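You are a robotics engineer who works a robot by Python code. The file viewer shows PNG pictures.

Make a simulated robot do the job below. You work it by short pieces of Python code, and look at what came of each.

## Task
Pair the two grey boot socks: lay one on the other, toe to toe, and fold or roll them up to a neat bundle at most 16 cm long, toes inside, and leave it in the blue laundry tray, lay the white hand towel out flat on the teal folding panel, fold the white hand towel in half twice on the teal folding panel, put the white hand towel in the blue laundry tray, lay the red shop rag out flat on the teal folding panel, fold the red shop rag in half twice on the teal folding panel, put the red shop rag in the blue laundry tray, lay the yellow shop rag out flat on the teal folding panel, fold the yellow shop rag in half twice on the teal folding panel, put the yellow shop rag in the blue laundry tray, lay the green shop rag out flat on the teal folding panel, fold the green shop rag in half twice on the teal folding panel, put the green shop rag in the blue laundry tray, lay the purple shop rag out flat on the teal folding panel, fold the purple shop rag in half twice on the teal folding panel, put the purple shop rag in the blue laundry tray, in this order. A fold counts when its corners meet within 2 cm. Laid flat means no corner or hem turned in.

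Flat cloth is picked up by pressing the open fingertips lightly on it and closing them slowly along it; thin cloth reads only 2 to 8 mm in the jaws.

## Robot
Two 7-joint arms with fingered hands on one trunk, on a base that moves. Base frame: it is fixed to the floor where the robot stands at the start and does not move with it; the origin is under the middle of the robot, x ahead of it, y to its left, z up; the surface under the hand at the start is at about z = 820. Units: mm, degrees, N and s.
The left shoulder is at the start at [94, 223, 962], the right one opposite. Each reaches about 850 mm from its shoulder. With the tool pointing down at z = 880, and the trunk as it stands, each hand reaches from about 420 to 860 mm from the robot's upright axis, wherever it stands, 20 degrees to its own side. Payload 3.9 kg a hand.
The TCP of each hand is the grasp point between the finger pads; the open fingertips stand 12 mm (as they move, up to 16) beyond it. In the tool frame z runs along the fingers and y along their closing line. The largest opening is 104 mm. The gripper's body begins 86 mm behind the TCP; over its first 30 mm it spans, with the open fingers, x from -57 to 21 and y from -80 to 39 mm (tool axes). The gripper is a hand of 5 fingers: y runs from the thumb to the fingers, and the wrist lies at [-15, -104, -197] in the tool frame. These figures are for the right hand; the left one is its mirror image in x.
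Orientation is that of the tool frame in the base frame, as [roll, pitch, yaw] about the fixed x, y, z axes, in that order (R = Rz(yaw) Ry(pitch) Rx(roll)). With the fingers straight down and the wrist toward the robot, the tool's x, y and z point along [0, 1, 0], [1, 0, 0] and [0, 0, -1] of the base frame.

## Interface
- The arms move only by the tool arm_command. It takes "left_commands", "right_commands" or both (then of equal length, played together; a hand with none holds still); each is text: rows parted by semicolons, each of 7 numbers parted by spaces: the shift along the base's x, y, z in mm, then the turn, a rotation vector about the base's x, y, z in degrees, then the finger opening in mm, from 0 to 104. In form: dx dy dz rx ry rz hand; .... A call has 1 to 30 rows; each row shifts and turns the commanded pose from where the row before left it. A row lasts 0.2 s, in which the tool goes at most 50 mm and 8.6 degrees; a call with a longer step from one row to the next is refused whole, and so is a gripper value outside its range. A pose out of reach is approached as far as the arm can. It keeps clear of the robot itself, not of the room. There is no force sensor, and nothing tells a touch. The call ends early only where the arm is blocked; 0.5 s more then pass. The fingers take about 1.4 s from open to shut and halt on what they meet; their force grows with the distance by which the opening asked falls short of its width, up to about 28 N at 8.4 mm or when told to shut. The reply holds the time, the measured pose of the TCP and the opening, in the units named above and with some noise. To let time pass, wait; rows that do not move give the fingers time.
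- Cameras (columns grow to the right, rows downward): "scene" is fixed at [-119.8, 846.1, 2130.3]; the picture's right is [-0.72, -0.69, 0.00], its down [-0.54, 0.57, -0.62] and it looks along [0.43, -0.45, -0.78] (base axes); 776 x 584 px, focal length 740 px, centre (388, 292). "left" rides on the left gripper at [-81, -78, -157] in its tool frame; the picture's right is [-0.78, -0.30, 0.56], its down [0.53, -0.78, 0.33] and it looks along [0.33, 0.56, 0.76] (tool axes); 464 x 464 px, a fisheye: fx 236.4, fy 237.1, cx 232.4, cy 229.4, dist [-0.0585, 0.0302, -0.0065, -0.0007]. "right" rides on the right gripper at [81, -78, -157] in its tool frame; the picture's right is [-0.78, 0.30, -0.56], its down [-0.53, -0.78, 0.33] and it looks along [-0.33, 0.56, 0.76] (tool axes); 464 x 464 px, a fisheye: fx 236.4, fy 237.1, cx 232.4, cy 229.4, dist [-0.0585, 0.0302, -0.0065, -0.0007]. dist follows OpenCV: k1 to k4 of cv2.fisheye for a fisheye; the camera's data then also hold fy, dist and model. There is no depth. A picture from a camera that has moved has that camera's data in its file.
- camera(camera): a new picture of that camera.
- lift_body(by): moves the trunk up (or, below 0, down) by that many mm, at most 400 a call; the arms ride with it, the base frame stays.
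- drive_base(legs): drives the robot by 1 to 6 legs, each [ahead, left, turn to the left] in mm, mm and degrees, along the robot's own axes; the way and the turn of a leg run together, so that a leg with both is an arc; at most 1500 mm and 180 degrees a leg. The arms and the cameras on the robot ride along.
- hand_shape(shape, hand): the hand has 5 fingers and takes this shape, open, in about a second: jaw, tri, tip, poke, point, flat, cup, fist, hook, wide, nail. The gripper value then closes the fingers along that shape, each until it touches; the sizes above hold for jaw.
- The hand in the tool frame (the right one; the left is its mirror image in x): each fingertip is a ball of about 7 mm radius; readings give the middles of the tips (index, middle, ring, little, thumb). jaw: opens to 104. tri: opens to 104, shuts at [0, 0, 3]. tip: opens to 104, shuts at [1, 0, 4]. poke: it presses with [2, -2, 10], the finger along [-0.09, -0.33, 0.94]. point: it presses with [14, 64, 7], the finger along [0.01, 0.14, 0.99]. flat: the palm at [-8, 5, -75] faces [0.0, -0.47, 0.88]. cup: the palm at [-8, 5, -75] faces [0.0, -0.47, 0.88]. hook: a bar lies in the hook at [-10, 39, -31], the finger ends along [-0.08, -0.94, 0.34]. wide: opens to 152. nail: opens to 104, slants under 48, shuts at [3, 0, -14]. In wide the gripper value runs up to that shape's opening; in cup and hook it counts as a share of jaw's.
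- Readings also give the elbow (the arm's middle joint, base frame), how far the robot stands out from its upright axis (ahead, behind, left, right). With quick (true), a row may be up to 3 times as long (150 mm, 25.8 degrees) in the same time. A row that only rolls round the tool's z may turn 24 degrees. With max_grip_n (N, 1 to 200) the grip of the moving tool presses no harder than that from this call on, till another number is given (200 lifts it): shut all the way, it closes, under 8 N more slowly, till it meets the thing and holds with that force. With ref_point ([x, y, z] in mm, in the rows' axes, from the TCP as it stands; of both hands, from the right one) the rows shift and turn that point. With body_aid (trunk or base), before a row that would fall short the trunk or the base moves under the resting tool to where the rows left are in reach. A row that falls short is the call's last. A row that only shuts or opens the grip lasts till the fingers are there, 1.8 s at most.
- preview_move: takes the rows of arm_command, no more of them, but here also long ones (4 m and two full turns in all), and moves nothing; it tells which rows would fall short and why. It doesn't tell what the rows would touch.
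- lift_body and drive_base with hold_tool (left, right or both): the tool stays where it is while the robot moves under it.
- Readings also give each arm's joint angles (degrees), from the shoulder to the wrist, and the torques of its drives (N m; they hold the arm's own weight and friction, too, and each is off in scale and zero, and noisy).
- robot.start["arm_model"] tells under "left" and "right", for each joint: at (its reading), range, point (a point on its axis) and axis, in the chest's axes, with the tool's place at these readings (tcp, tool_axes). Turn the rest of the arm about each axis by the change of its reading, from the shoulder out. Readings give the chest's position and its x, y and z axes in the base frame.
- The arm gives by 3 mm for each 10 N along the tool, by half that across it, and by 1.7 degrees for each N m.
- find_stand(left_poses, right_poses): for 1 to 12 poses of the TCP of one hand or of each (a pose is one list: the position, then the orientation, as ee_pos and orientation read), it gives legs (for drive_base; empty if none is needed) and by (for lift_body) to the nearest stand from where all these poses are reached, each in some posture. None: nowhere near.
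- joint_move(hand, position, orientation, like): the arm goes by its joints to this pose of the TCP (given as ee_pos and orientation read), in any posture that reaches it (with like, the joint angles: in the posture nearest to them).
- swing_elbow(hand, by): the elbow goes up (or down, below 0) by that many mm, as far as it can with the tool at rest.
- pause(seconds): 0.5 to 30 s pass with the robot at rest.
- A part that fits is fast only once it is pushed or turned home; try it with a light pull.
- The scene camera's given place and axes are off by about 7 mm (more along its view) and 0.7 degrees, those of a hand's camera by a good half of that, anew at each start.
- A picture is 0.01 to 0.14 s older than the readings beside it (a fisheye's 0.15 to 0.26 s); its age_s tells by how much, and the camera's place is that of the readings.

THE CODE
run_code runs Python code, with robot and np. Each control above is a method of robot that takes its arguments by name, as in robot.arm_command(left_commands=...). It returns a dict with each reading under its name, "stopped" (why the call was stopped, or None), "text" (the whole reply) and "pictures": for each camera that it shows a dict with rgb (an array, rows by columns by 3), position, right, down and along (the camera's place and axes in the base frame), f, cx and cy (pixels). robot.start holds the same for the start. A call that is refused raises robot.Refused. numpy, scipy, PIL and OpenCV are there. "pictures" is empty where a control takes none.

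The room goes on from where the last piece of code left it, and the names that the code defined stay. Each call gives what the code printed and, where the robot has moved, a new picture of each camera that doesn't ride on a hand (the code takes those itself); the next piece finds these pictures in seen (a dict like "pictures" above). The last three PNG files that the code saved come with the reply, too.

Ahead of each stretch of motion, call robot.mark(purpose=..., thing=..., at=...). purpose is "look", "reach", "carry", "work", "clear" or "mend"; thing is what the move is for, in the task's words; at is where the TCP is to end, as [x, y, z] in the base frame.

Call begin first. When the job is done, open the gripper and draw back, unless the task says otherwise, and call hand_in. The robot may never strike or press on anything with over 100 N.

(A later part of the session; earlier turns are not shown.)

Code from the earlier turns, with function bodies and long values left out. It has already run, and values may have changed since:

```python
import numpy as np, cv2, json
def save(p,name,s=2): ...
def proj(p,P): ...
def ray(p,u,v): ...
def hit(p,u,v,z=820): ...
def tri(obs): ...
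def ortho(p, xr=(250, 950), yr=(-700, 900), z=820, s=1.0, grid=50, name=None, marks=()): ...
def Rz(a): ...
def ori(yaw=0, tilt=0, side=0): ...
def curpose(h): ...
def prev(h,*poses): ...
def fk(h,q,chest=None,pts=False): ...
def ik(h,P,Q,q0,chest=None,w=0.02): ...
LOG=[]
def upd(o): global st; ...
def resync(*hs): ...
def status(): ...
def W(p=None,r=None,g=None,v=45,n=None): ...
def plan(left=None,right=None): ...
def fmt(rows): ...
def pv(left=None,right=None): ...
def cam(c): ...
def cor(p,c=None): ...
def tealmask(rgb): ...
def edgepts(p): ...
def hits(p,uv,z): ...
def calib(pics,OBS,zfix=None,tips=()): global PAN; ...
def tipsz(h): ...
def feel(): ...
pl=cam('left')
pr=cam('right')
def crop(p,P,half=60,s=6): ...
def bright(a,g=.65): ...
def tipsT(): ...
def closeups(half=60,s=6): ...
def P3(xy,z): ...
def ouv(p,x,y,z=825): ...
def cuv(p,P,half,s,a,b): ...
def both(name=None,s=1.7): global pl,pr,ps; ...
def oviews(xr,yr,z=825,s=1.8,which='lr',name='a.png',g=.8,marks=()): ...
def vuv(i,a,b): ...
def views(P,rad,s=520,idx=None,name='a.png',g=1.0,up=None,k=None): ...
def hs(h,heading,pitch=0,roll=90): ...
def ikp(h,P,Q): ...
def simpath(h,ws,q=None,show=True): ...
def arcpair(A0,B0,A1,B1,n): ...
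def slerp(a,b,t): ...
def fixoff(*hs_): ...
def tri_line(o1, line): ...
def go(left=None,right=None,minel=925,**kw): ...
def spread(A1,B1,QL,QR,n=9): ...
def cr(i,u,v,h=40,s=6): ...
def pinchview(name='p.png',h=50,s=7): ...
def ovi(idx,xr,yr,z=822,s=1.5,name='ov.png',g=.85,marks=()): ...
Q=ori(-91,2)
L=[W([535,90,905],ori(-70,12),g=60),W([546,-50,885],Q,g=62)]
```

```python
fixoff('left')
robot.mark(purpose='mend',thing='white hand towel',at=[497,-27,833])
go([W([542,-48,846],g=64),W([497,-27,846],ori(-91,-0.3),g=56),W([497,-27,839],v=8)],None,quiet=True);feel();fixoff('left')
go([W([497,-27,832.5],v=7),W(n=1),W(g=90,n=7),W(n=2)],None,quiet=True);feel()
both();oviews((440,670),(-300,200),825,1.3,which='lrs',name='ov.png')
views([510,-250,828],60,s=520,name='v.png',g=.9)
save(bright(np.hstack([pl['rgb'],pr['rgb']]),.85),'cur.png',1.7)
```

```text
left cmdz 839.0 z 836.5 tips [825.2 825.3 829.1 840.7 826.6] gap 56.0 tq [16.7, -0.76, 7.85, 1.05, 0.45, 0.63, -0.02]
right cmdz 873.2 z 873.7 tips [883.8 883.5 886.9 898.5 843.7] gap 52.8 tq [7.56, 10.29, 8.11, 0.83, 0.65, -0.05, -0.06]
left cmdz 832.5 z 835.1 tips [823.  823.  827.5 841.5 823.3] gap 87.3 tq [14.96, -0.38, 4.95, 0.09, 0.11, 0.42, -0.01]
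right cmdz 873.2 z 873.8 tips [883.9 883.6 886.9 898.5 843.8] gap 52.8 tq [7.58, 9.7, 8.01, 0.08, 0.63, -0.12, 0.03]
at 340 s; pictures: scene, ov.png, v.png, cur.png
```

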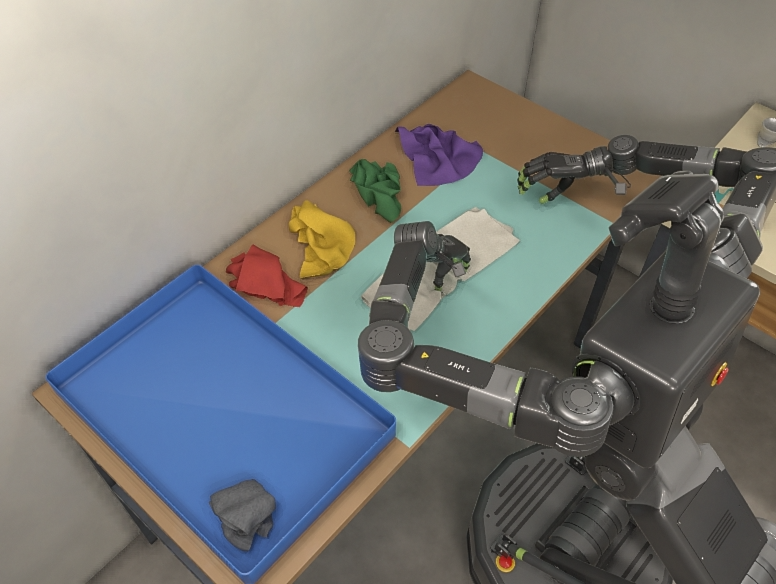

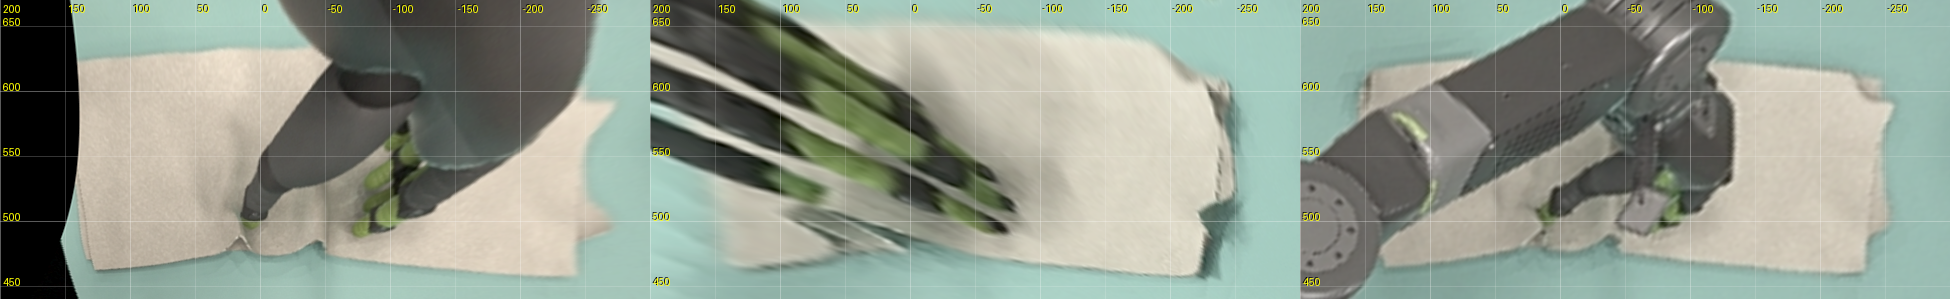

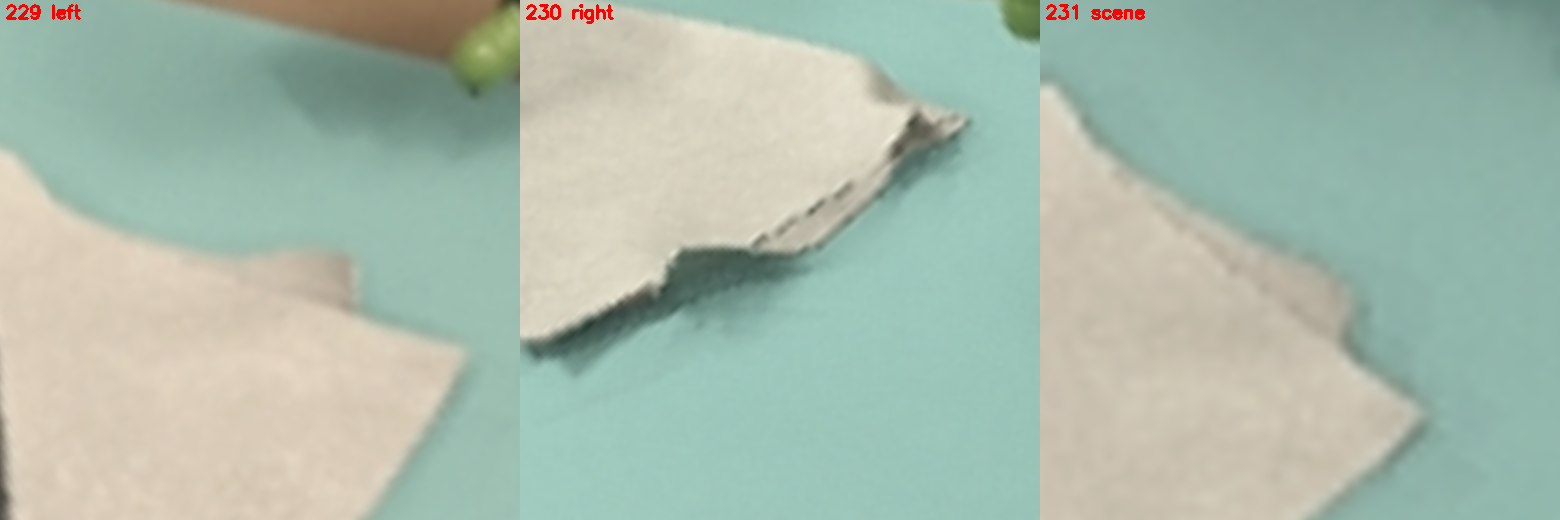

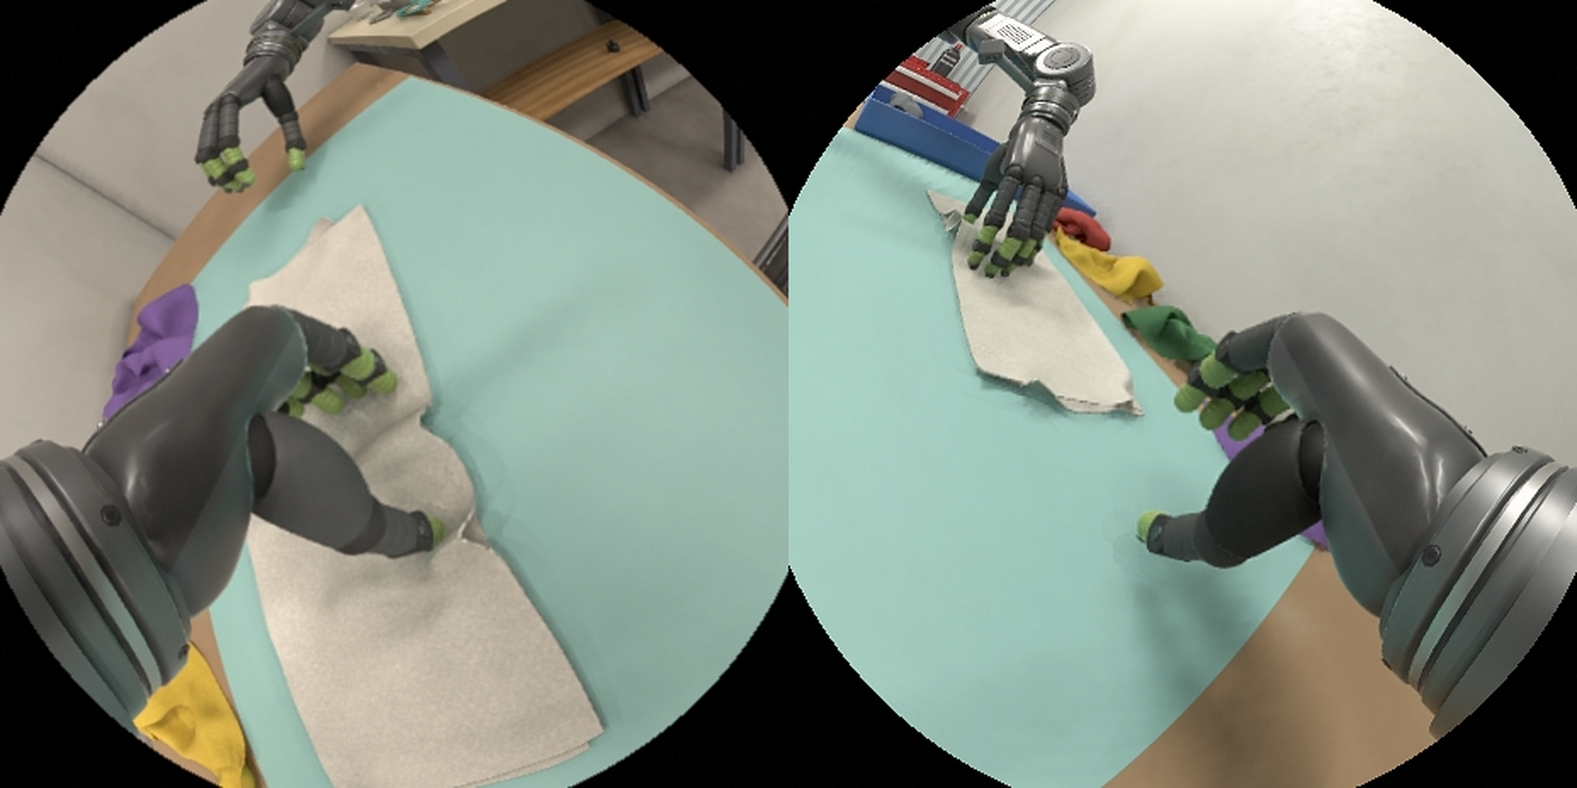

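```python
fixoff()
robot.mark(purpose='mend',thing='white hand towel',at=[600,120,905])
L=[W([497,-27,865],v=30),W([545,40,905],ori(-45,2),g=60),W([590,120,905],ori(0,0),g=54)]
R=[W([505,-333,885]),W([545,-275,905],ori(22,16)),W([590,-205,905],ori(-4,0),g=54)]
print(pv(L,R));simpath('left',L);simpath('right',R)
go(L,R)
both('cur.png');oviews((420,680),(-300,200),825,1.3,which='lrs',name='ov.png')
```

```text
every row is in reach
left maxerr 0 min elbow z 1078 min wrist z 1063 q [107, 34, -102, 96, 63, -67, 70] elbow [321.0, 387.0, 1138.0] wrist [486.0, 135.0, 1102.0]
right maxerr 0 min elbow z 1042 min wrist z 983 q [85, 43, -72, 98, 52, -80, 56] elbow [288.0, -437.0, 1047.0] wrist [485.0, -213.0, 1102.0]
t=343.0 rows 13
left [591.4 119.6 900.6] err [ 1.4 -0.4 -4.4] ang 0.7 gap 54.0 elbow [321.0, 389.0, 1148.0] q [109, 34, -106, 97, 63, -64, 73]
right [ 590.6 -204.2  906.4] err [0.6 0.8 1.4] ang 0.2 gap 52.8 elbow [290.0, -438.0, 1057.0] q [87, 44, -75, 99, 54, -79, 57]
at 343 s; pictures: scene, cur.png, ov.png
```

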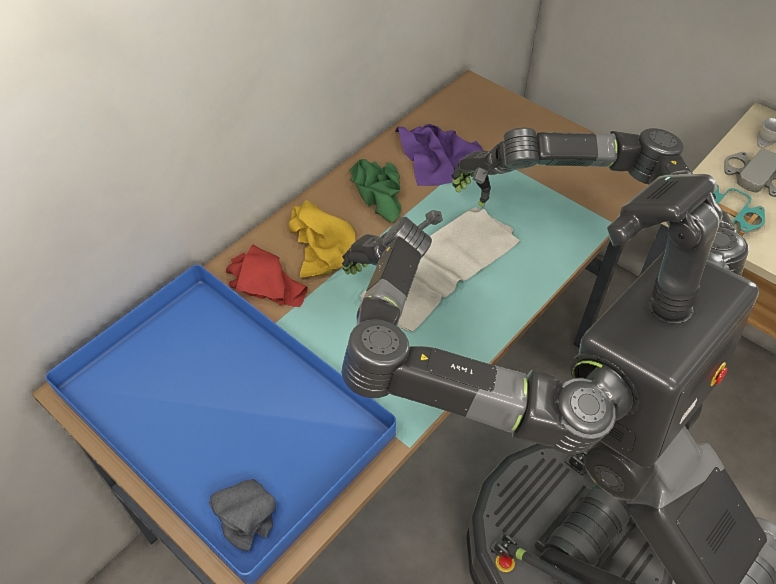

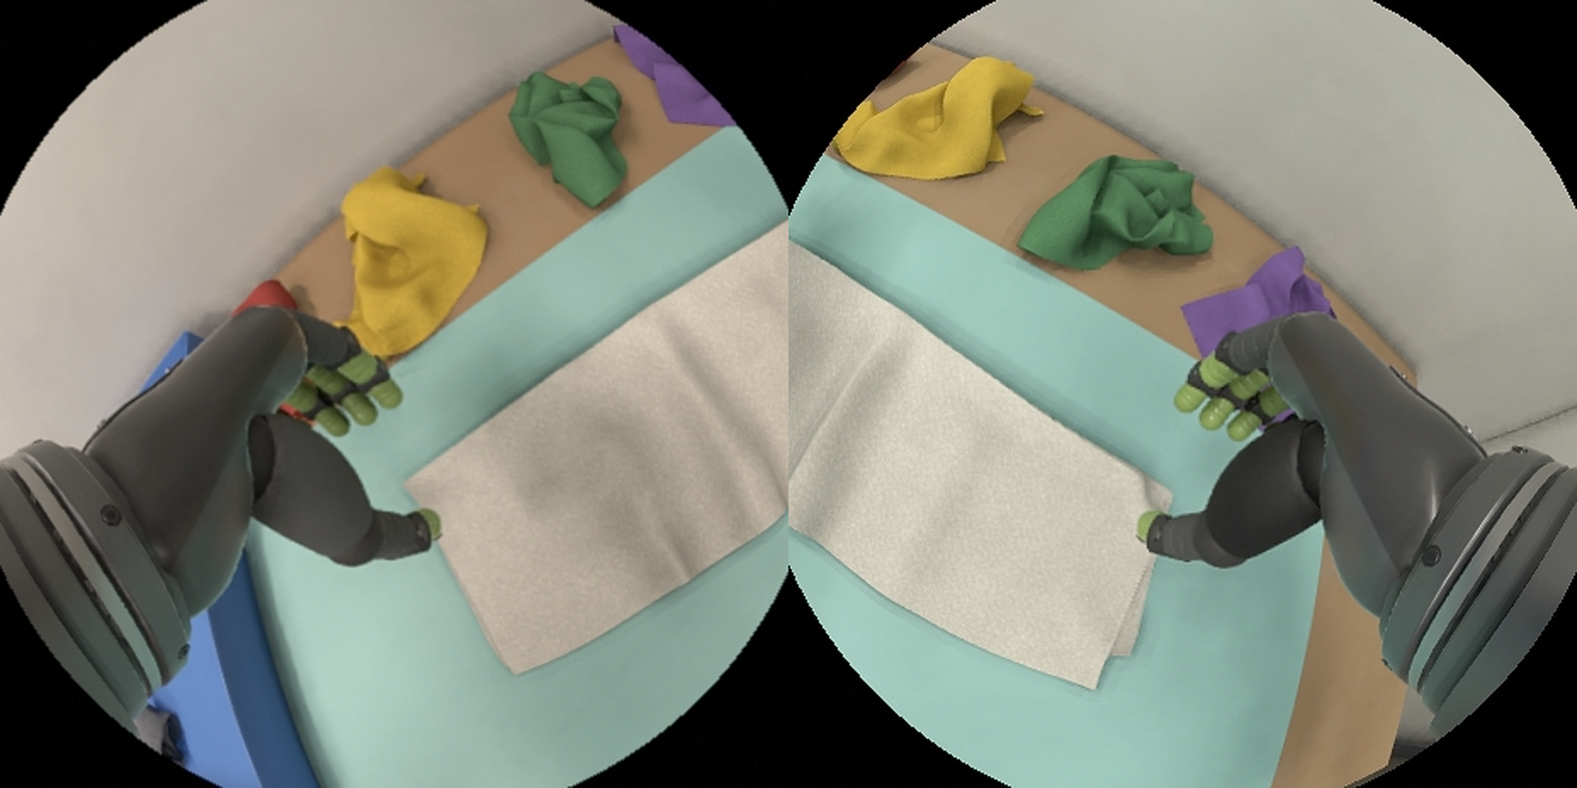

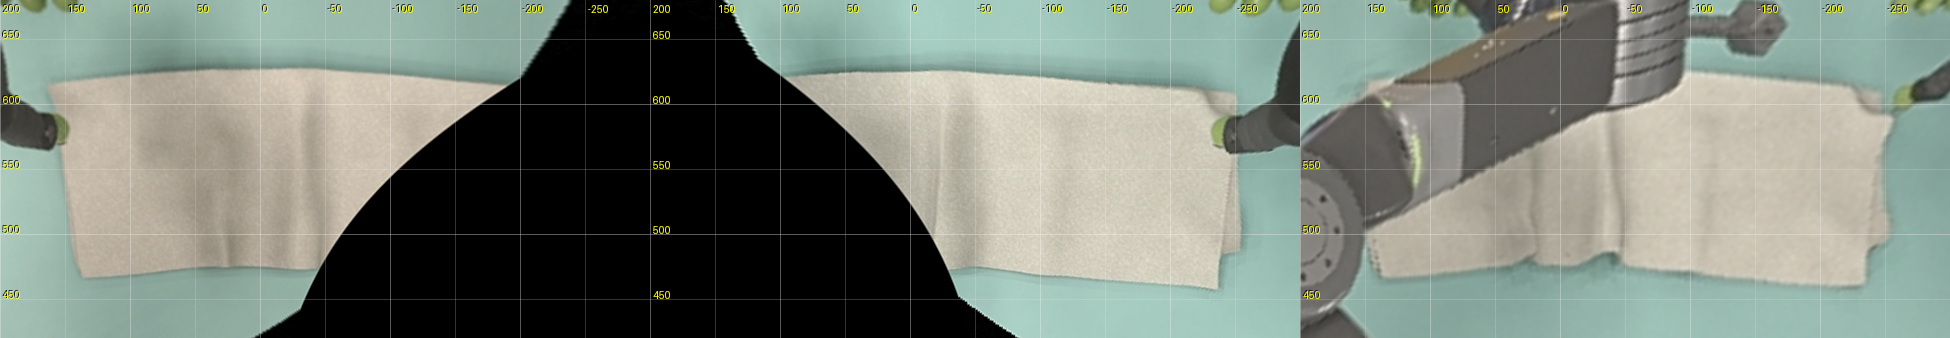

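```python
fixoff()
robot.mark(purpose='mend',thing='white hand towel',at=[512,-238,833])
L=[W([522,114,868],ori(0,2.5)),W([520,114,843],v=25)]
R=[W([507,-214,868],ori(-4,2.5)),W([505,-216,843],v=25)]
go(L,R,quiet=True);feel();fixoff()
L=[W([520,114,833.8],v=9),W(n=1),W([521,137,833.8],v=6),W(n=1),W([521,139,870],v=20)]
R=[W([505,-216,832.2],v=9),W(n=1),W([514,-240,832.2],v=6),W(n=1),W([514,-242,870],v=20)]
go(L,R)
both('cur.png');oviews((420,680),(-300,200),825,1.3,which='lrs',name='ov.png')
```

```text
left cmdz 843.0 z 844.7 tips [834.9 835.5 839.7 851.9 832.9] gap 54.0 tq [14.39, -0.49, 7.08, 0.15, -0.78, 0.15, 0.02]
right cmdz 843.0 z 842.8 tips [833.4 834.1 837.1 850.1 831.2] gap 52.8 tq [10.51, 3.02, 7.62, 1.12, -0.89, 0.03, 0.0]
t=347.6 rows 11
left [525.  140.7 867.9] err [ 4.   1.7 -2.1] ang 0.2 gap 54.0 elbow [296.0, 430.0, 1135.0] q [108, 42, -110, 115, 52, -67, 85]
right [ 514.4 -241.9  867.6] err [ 0.4  0.1 -2.4] ang 0.2 gap 52.8 elbow [224.0, -494.0, 1049.0] q [81, 59, -77, 118, 47, -75, 66]
at 348 s; pictures: scene, cur.png, ov.png
```

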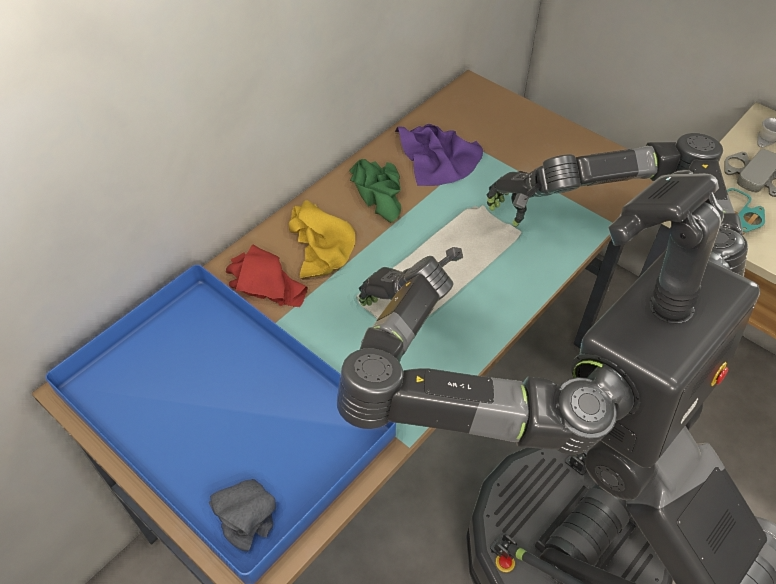

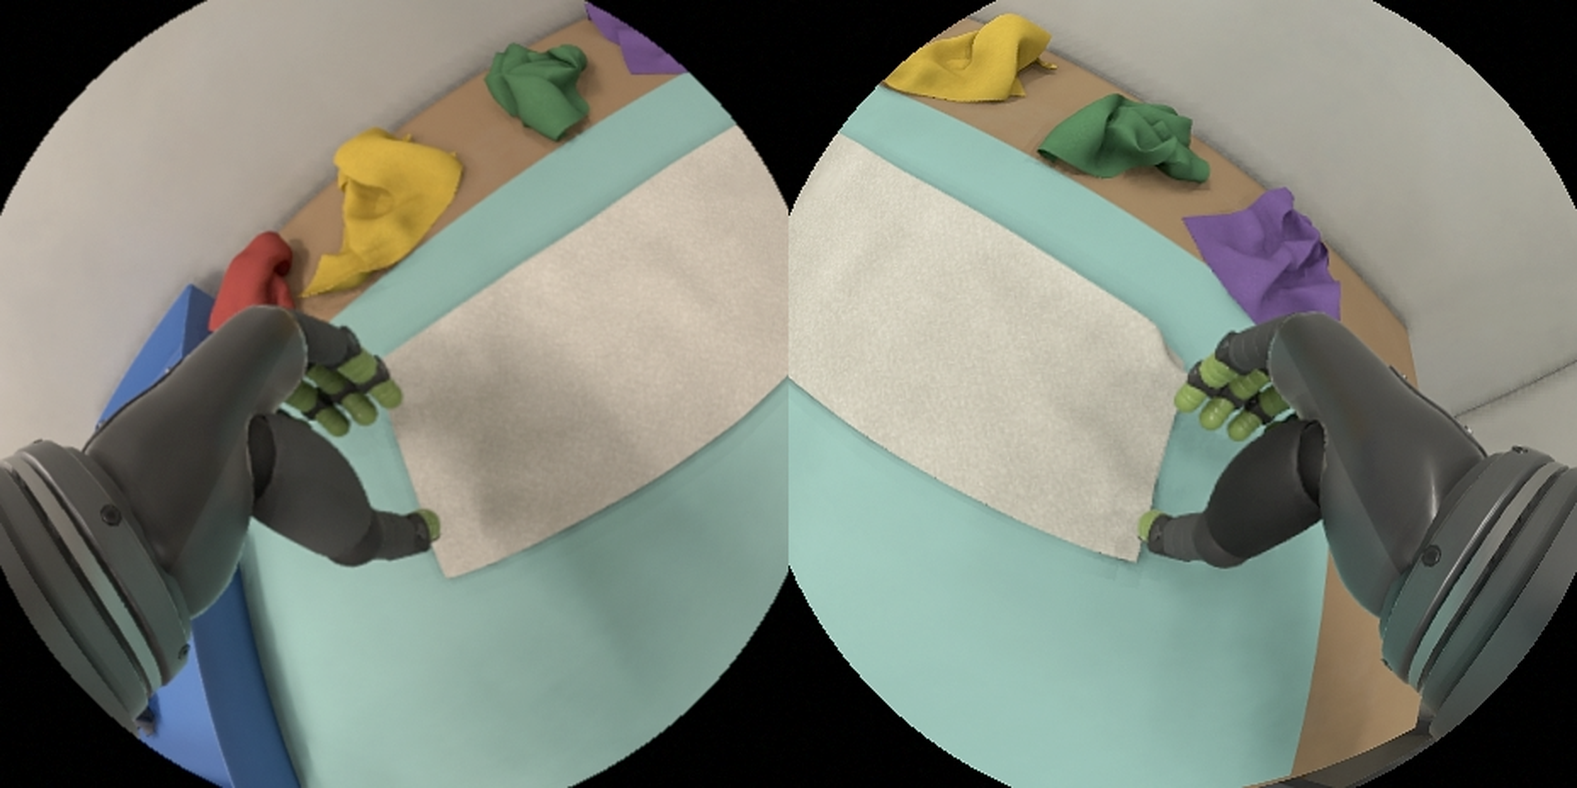

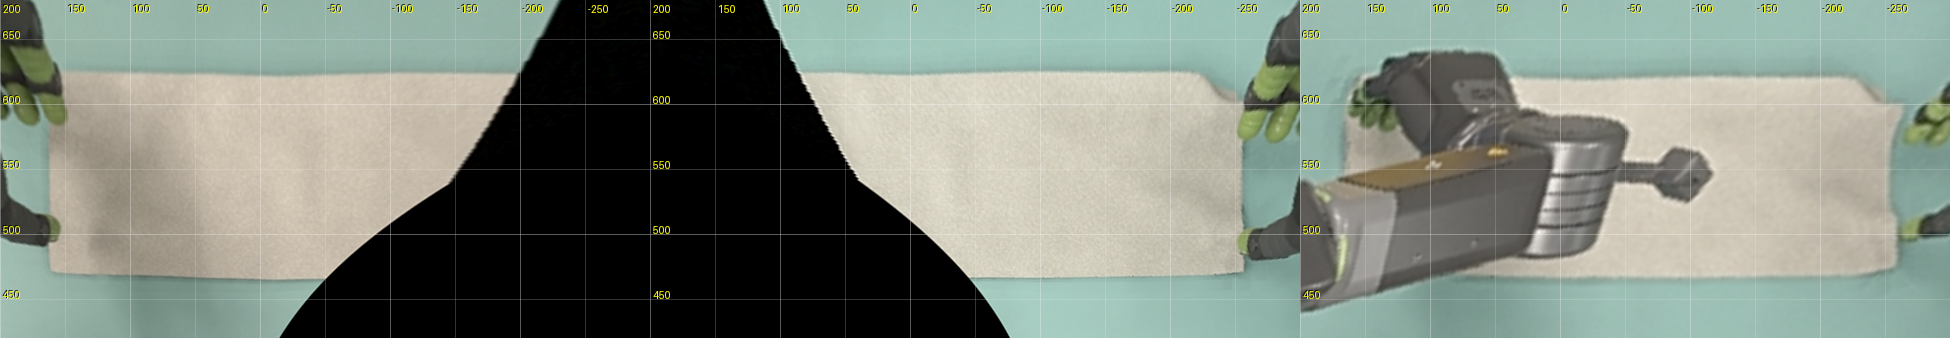

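```python
fixoff()
robot.mark(purpose='reach',thing='white hand towel',at=[541,-46,880])
L=[W([535,60,895],ori(-45,1),g=58),W([541,-46,880],ori(-90.3,-0.3),g=62)]
R=[W([520,-295,885],ori(25,16)),W([525,-335,875],ori(55,30))]
print(pv(L,R));simpath('left',L);simpath('right',R)
go(L,R)
both('cur.png');oviews((420,680),(-300,200),825,1.3,which='lrs',name='ov.png')
views([490,-250,830],40,s=600,idx=[len(LOG)-2,len(LOG)-1],name='v.png',g=.65)
```

```text
every row is in reach
left maxerr 0 min elbow z 1082 min wrist z 1065 q [95, 16, -90, 69, 113, -61, -43] elbow [362.0, 290.0, 1082.0] wrist [557.0, 57.0, 1078.0]
right maxerr 0 min elbow z 1032 min wrist z 994 q [57, 74, -58, 87, 144, -46, -76] elbow [130.0, -535.0, 1032.0] wrist [429.0, -499.0, 994.0]
t=350.6 rows 12
left [539.7 -48.2 881.4] err [-1.3 -2.2  1.4] ang 0.6 gap 62.2 elbow [365.0, 295.0, 1092.0] q [97, 16, -93, 71, 116, -59, -43]
right [ 524.2 -335.   874.6] err [-0.8  0.  -0.4] ang 0.1 gap 52.8 elbow [127.0, -536.0, 1042.0] q [62, 76, -64, 88, 147, -45, -78]
at 351 s; pictures: scene, cur.png, ov.png, v.png
```

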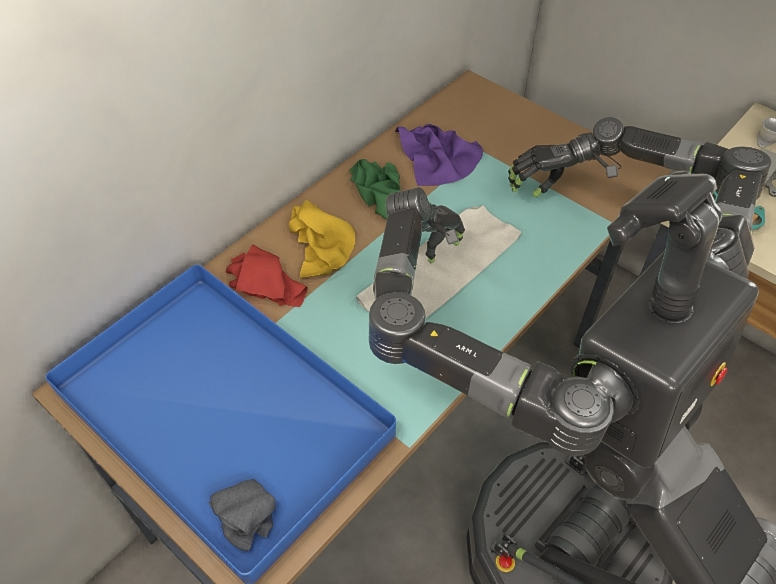

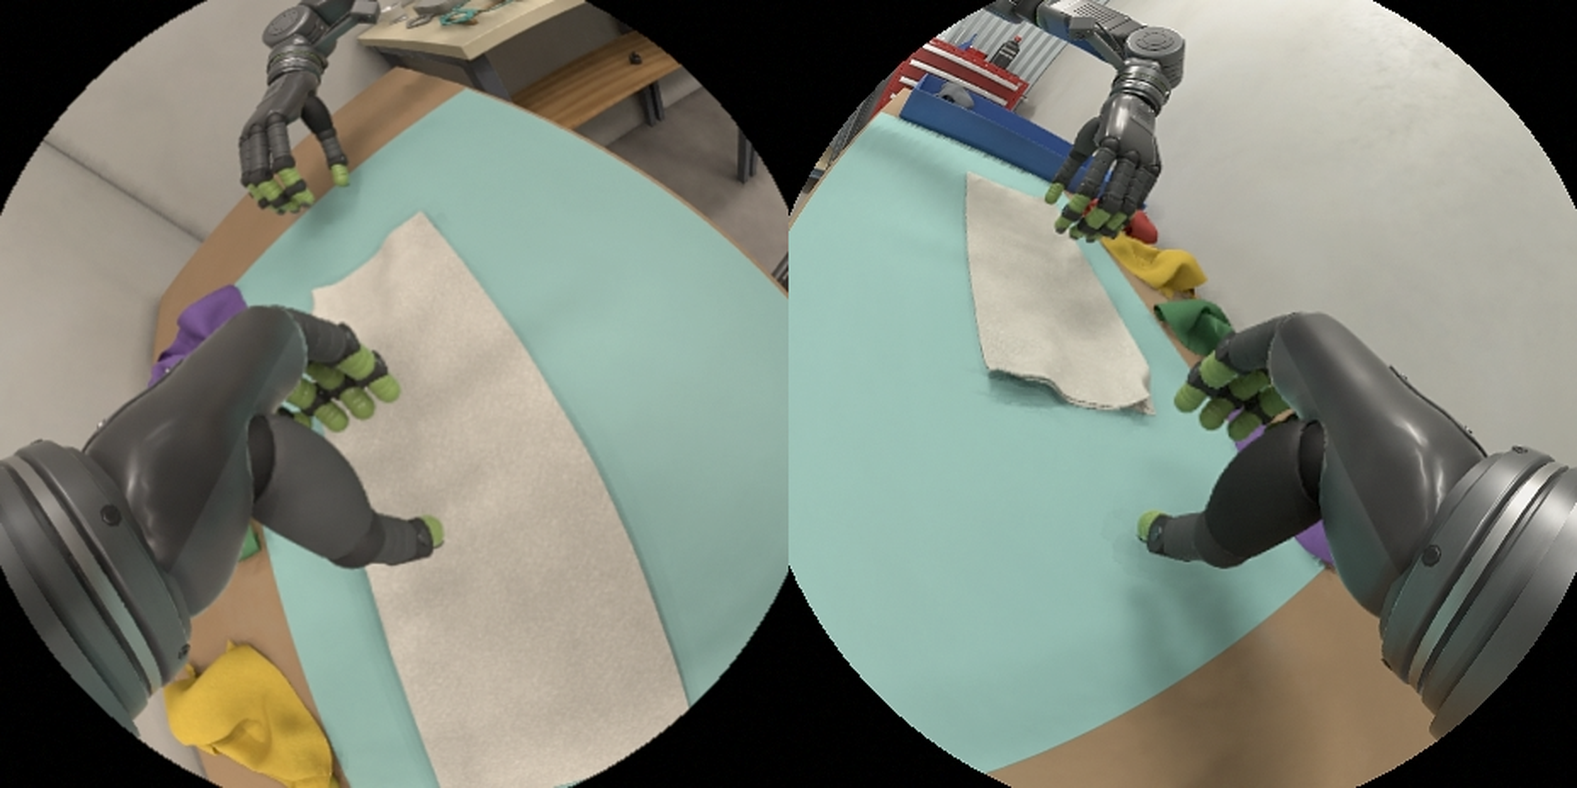

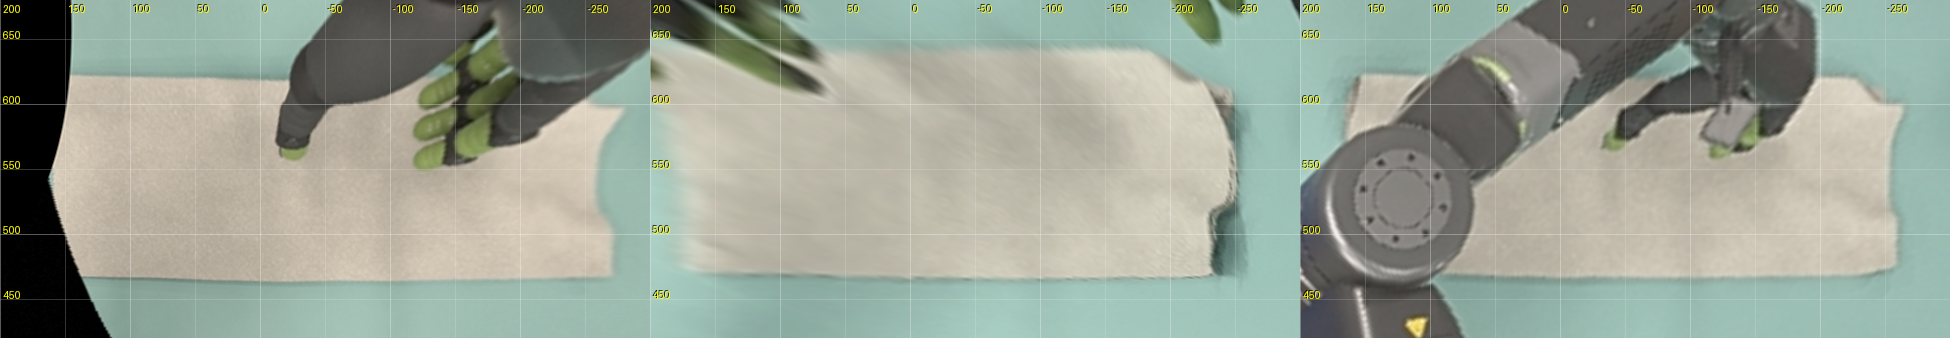

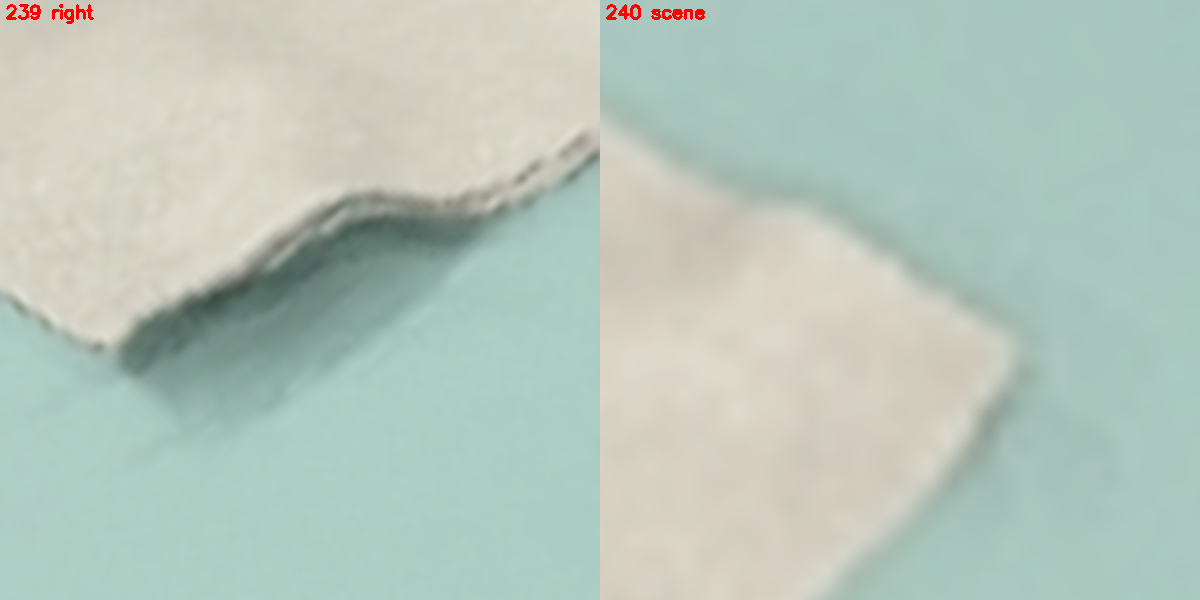

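```python
print([(i,LOG[i]['name']) for i in range(229,len(LOG))])
views([480,-240,830],35,s=480,idx=[229,230,231,233,234],name='v.png',g=.8)
views([605,-235,830],35,s=480,idx=[230,233,234,236,239,240],name='v2.png',g=.8)
```

```text
[(229, 'left'), (230, 'right'), (231, 'scene'), (232, 'left'), (233, 'right'), (234, 'scene'), (235, 'left'), (236, 'right'), (237, 'scene'), (238, 'left'), (239, 'right'), (240, 'scene')]
at 351 s; pictures: v.png, v2.png
```

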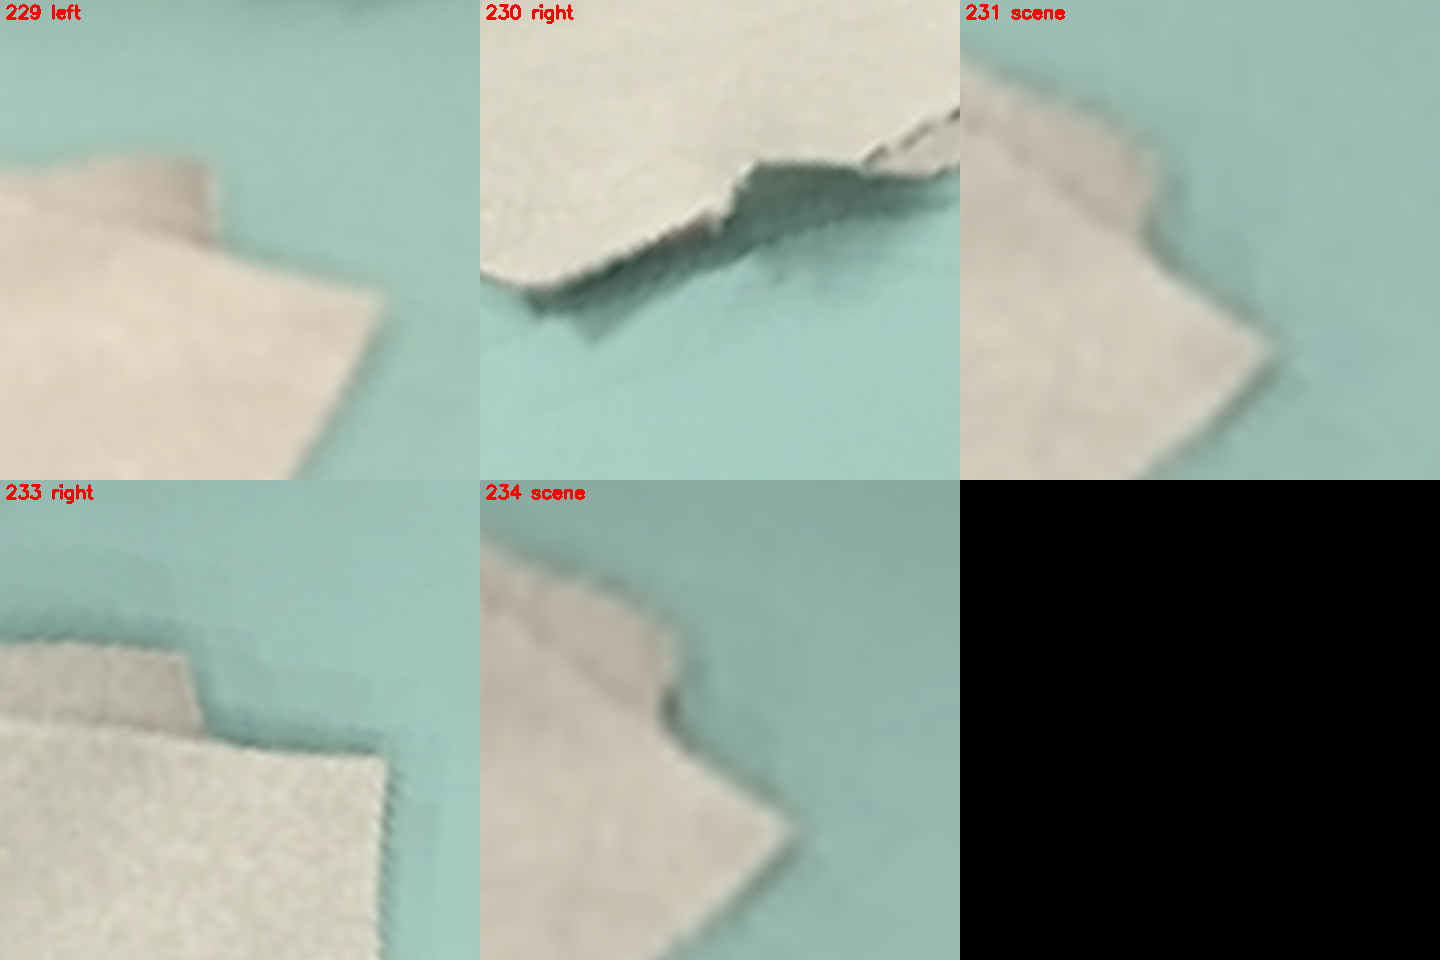

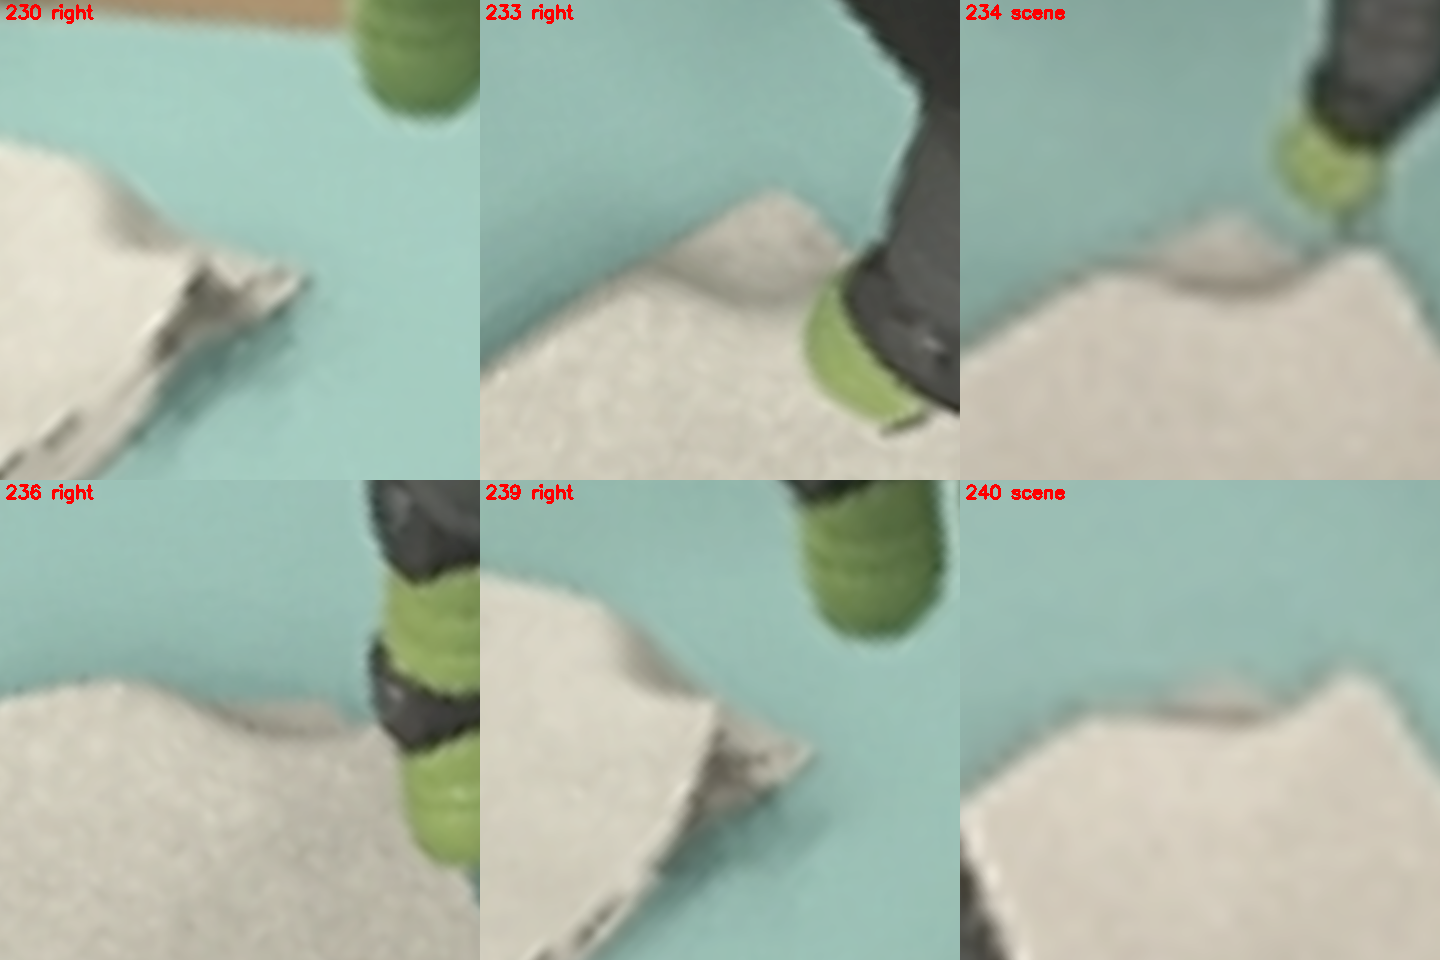

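```python
fixoff()
robot.mark(purpose='mend',thing='white hand towel',at=[610,-188,837])
L=[W([535,40,895],ori(-70,0)),W([530,120,900],ori(-55,0)),None,None]
R=[W([560,-280,890],ori(28,14),g=40),W([608,-192,875],ori(0,0),g=30),W([610,-188,850],v=25),None]
print(pv(L,R));simpath('right',[w for w in R if w])
go(L[:3],R[:3],quiet=True);feel();fixoff()
go(None,[W([610,-188,837],v=9),W(g=0,n=5),W(n=2)],max_grip_n=10);feel()
both('cur.png');pinchview()
views([610,-190,835],60,s=520,name='v.png',g=.8)
```

```text
every row is in reach
right maxerr 0 min elbow z 1036 min wrist z 1010 q [84, 41, -79, 92, 51, -70, 55] elbow [298.0, -424.0, 1036.0] wrist [506.0, -203.0, 1047.0]
left cmdz 900.0 z 903.0 tips [891.7 891.9 895.7 907.8 892.7] gap 62.1 tq [14.46, -1.09, 7.49, -0.35, -0.06, 0.87, 0.08]
right cmdz 850.0 z 851.9 tips [841.3 840.6 845.4 857.1 842.3] gap 29.7 tq [14.93, 2.28, 8.3, 0.51, -0.62, 0.29, -0.08]
t=357.7 rows 9
left [530.  121.7 902.9] err [-0.1  0.  -0.1] ang 0.6 gap 62.1 elbow [284.0, 444.0, 1129.0] q [107, 46, -102, 100, 98, -46, -3]
right [ 611.5 -188.1  836.2] err [ 1.5 -0.1 -0.8] ang 0.2 gap 5.4 elbow [297.0, -426.0, 1055.0] q [88, 42, -87, 93, 52, -65, 59]
left cmdz 903.0 z 902.9 tips [891.6 891.8 895.6 907.7 892.6] gap 62.1 tq [15.3, -1.08, 7.64, -0.51, -0.11, 0.88, -0.03]
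right cmdz 837.0 z 836.2 tips [825.4 826.6 828.9 841.5 828.5] gap 5.4 tq [14.28, 1.61, 7.55, 0.3, -0.5, 0.22, -0.02]
at 358 s; pictures: scene, cur.png, p.png, v.png
```

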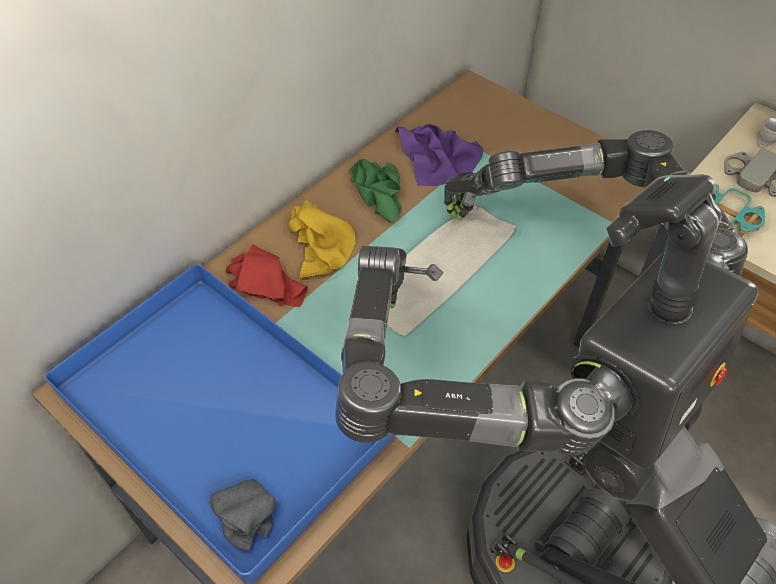

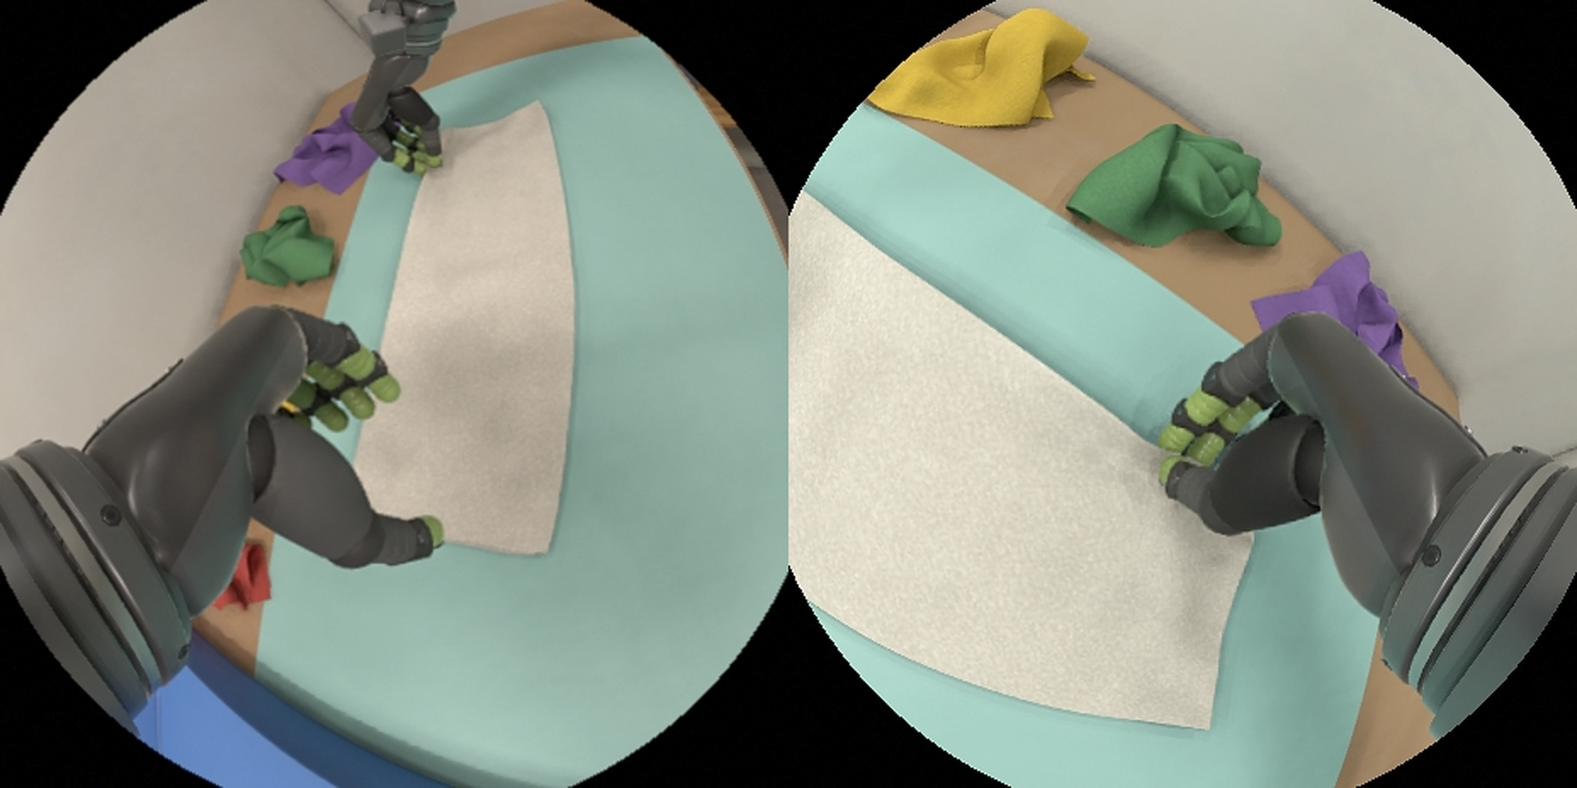

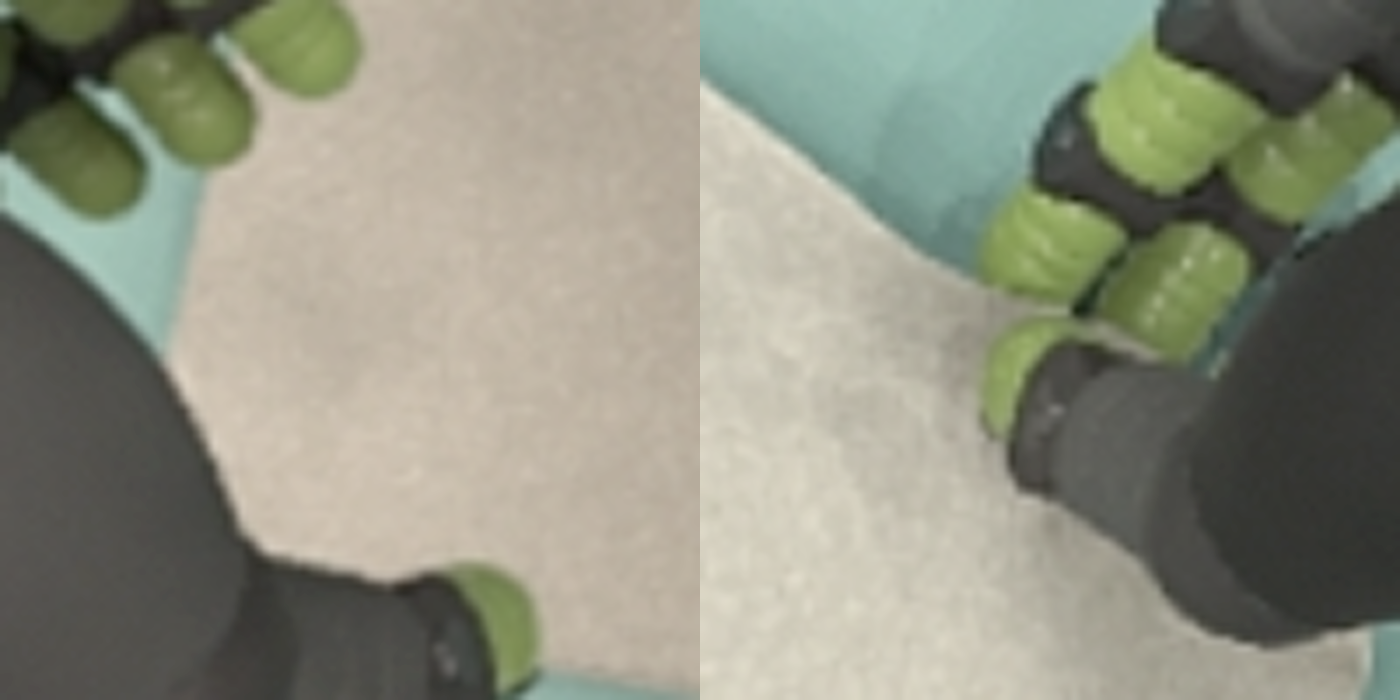

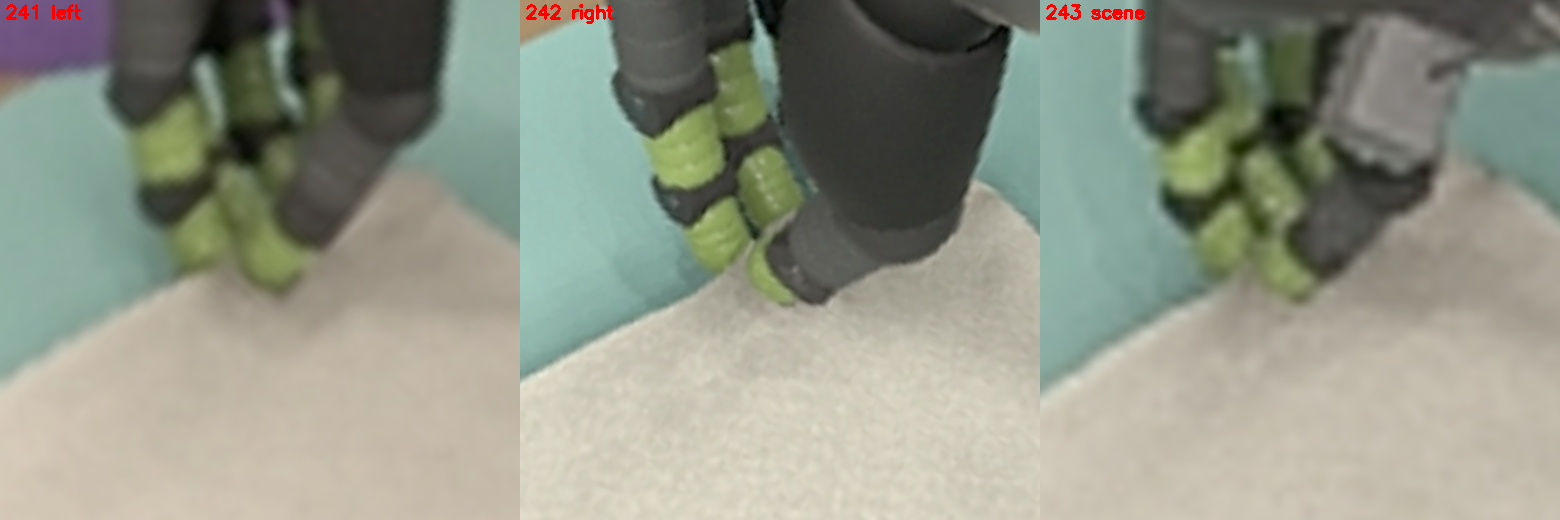

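```python
oviews((420,680),(-300,200),825,1.3,which='lrs',name='ov3.png')
robot.mark(purpose='mend',thing='white hand towel',at=[520,-180,965])
go(None,[W([607,-188,850],v=14),W([590,-187,885],v=40),W([555,-184,930],v=40),W([522,-180,965],v=30)])
both('cur.png')
views([510,-200,870],130,s=520,name='v.png',g=.85)
```

```text
t=359.5 rows 6
left [530.2 121.7 902.8] err [ 0.1  0.  -0.2] ang 0.5 gap 62.1 elbow [284.0, 444.0, 1129.0] q [107, 46, -102, 100, 98, -46, -3]
right [ 523.  -179.8  964.7] err [ 1.   0.2 -0.3] ang 0.2 gap 5.4 elbow [275.0, -458.0, 1112.0] q [101, 49, -82, 113, 64, -83, 64]
at 360 s; pictures: scene, ov3.png, cur.png, v.png
```

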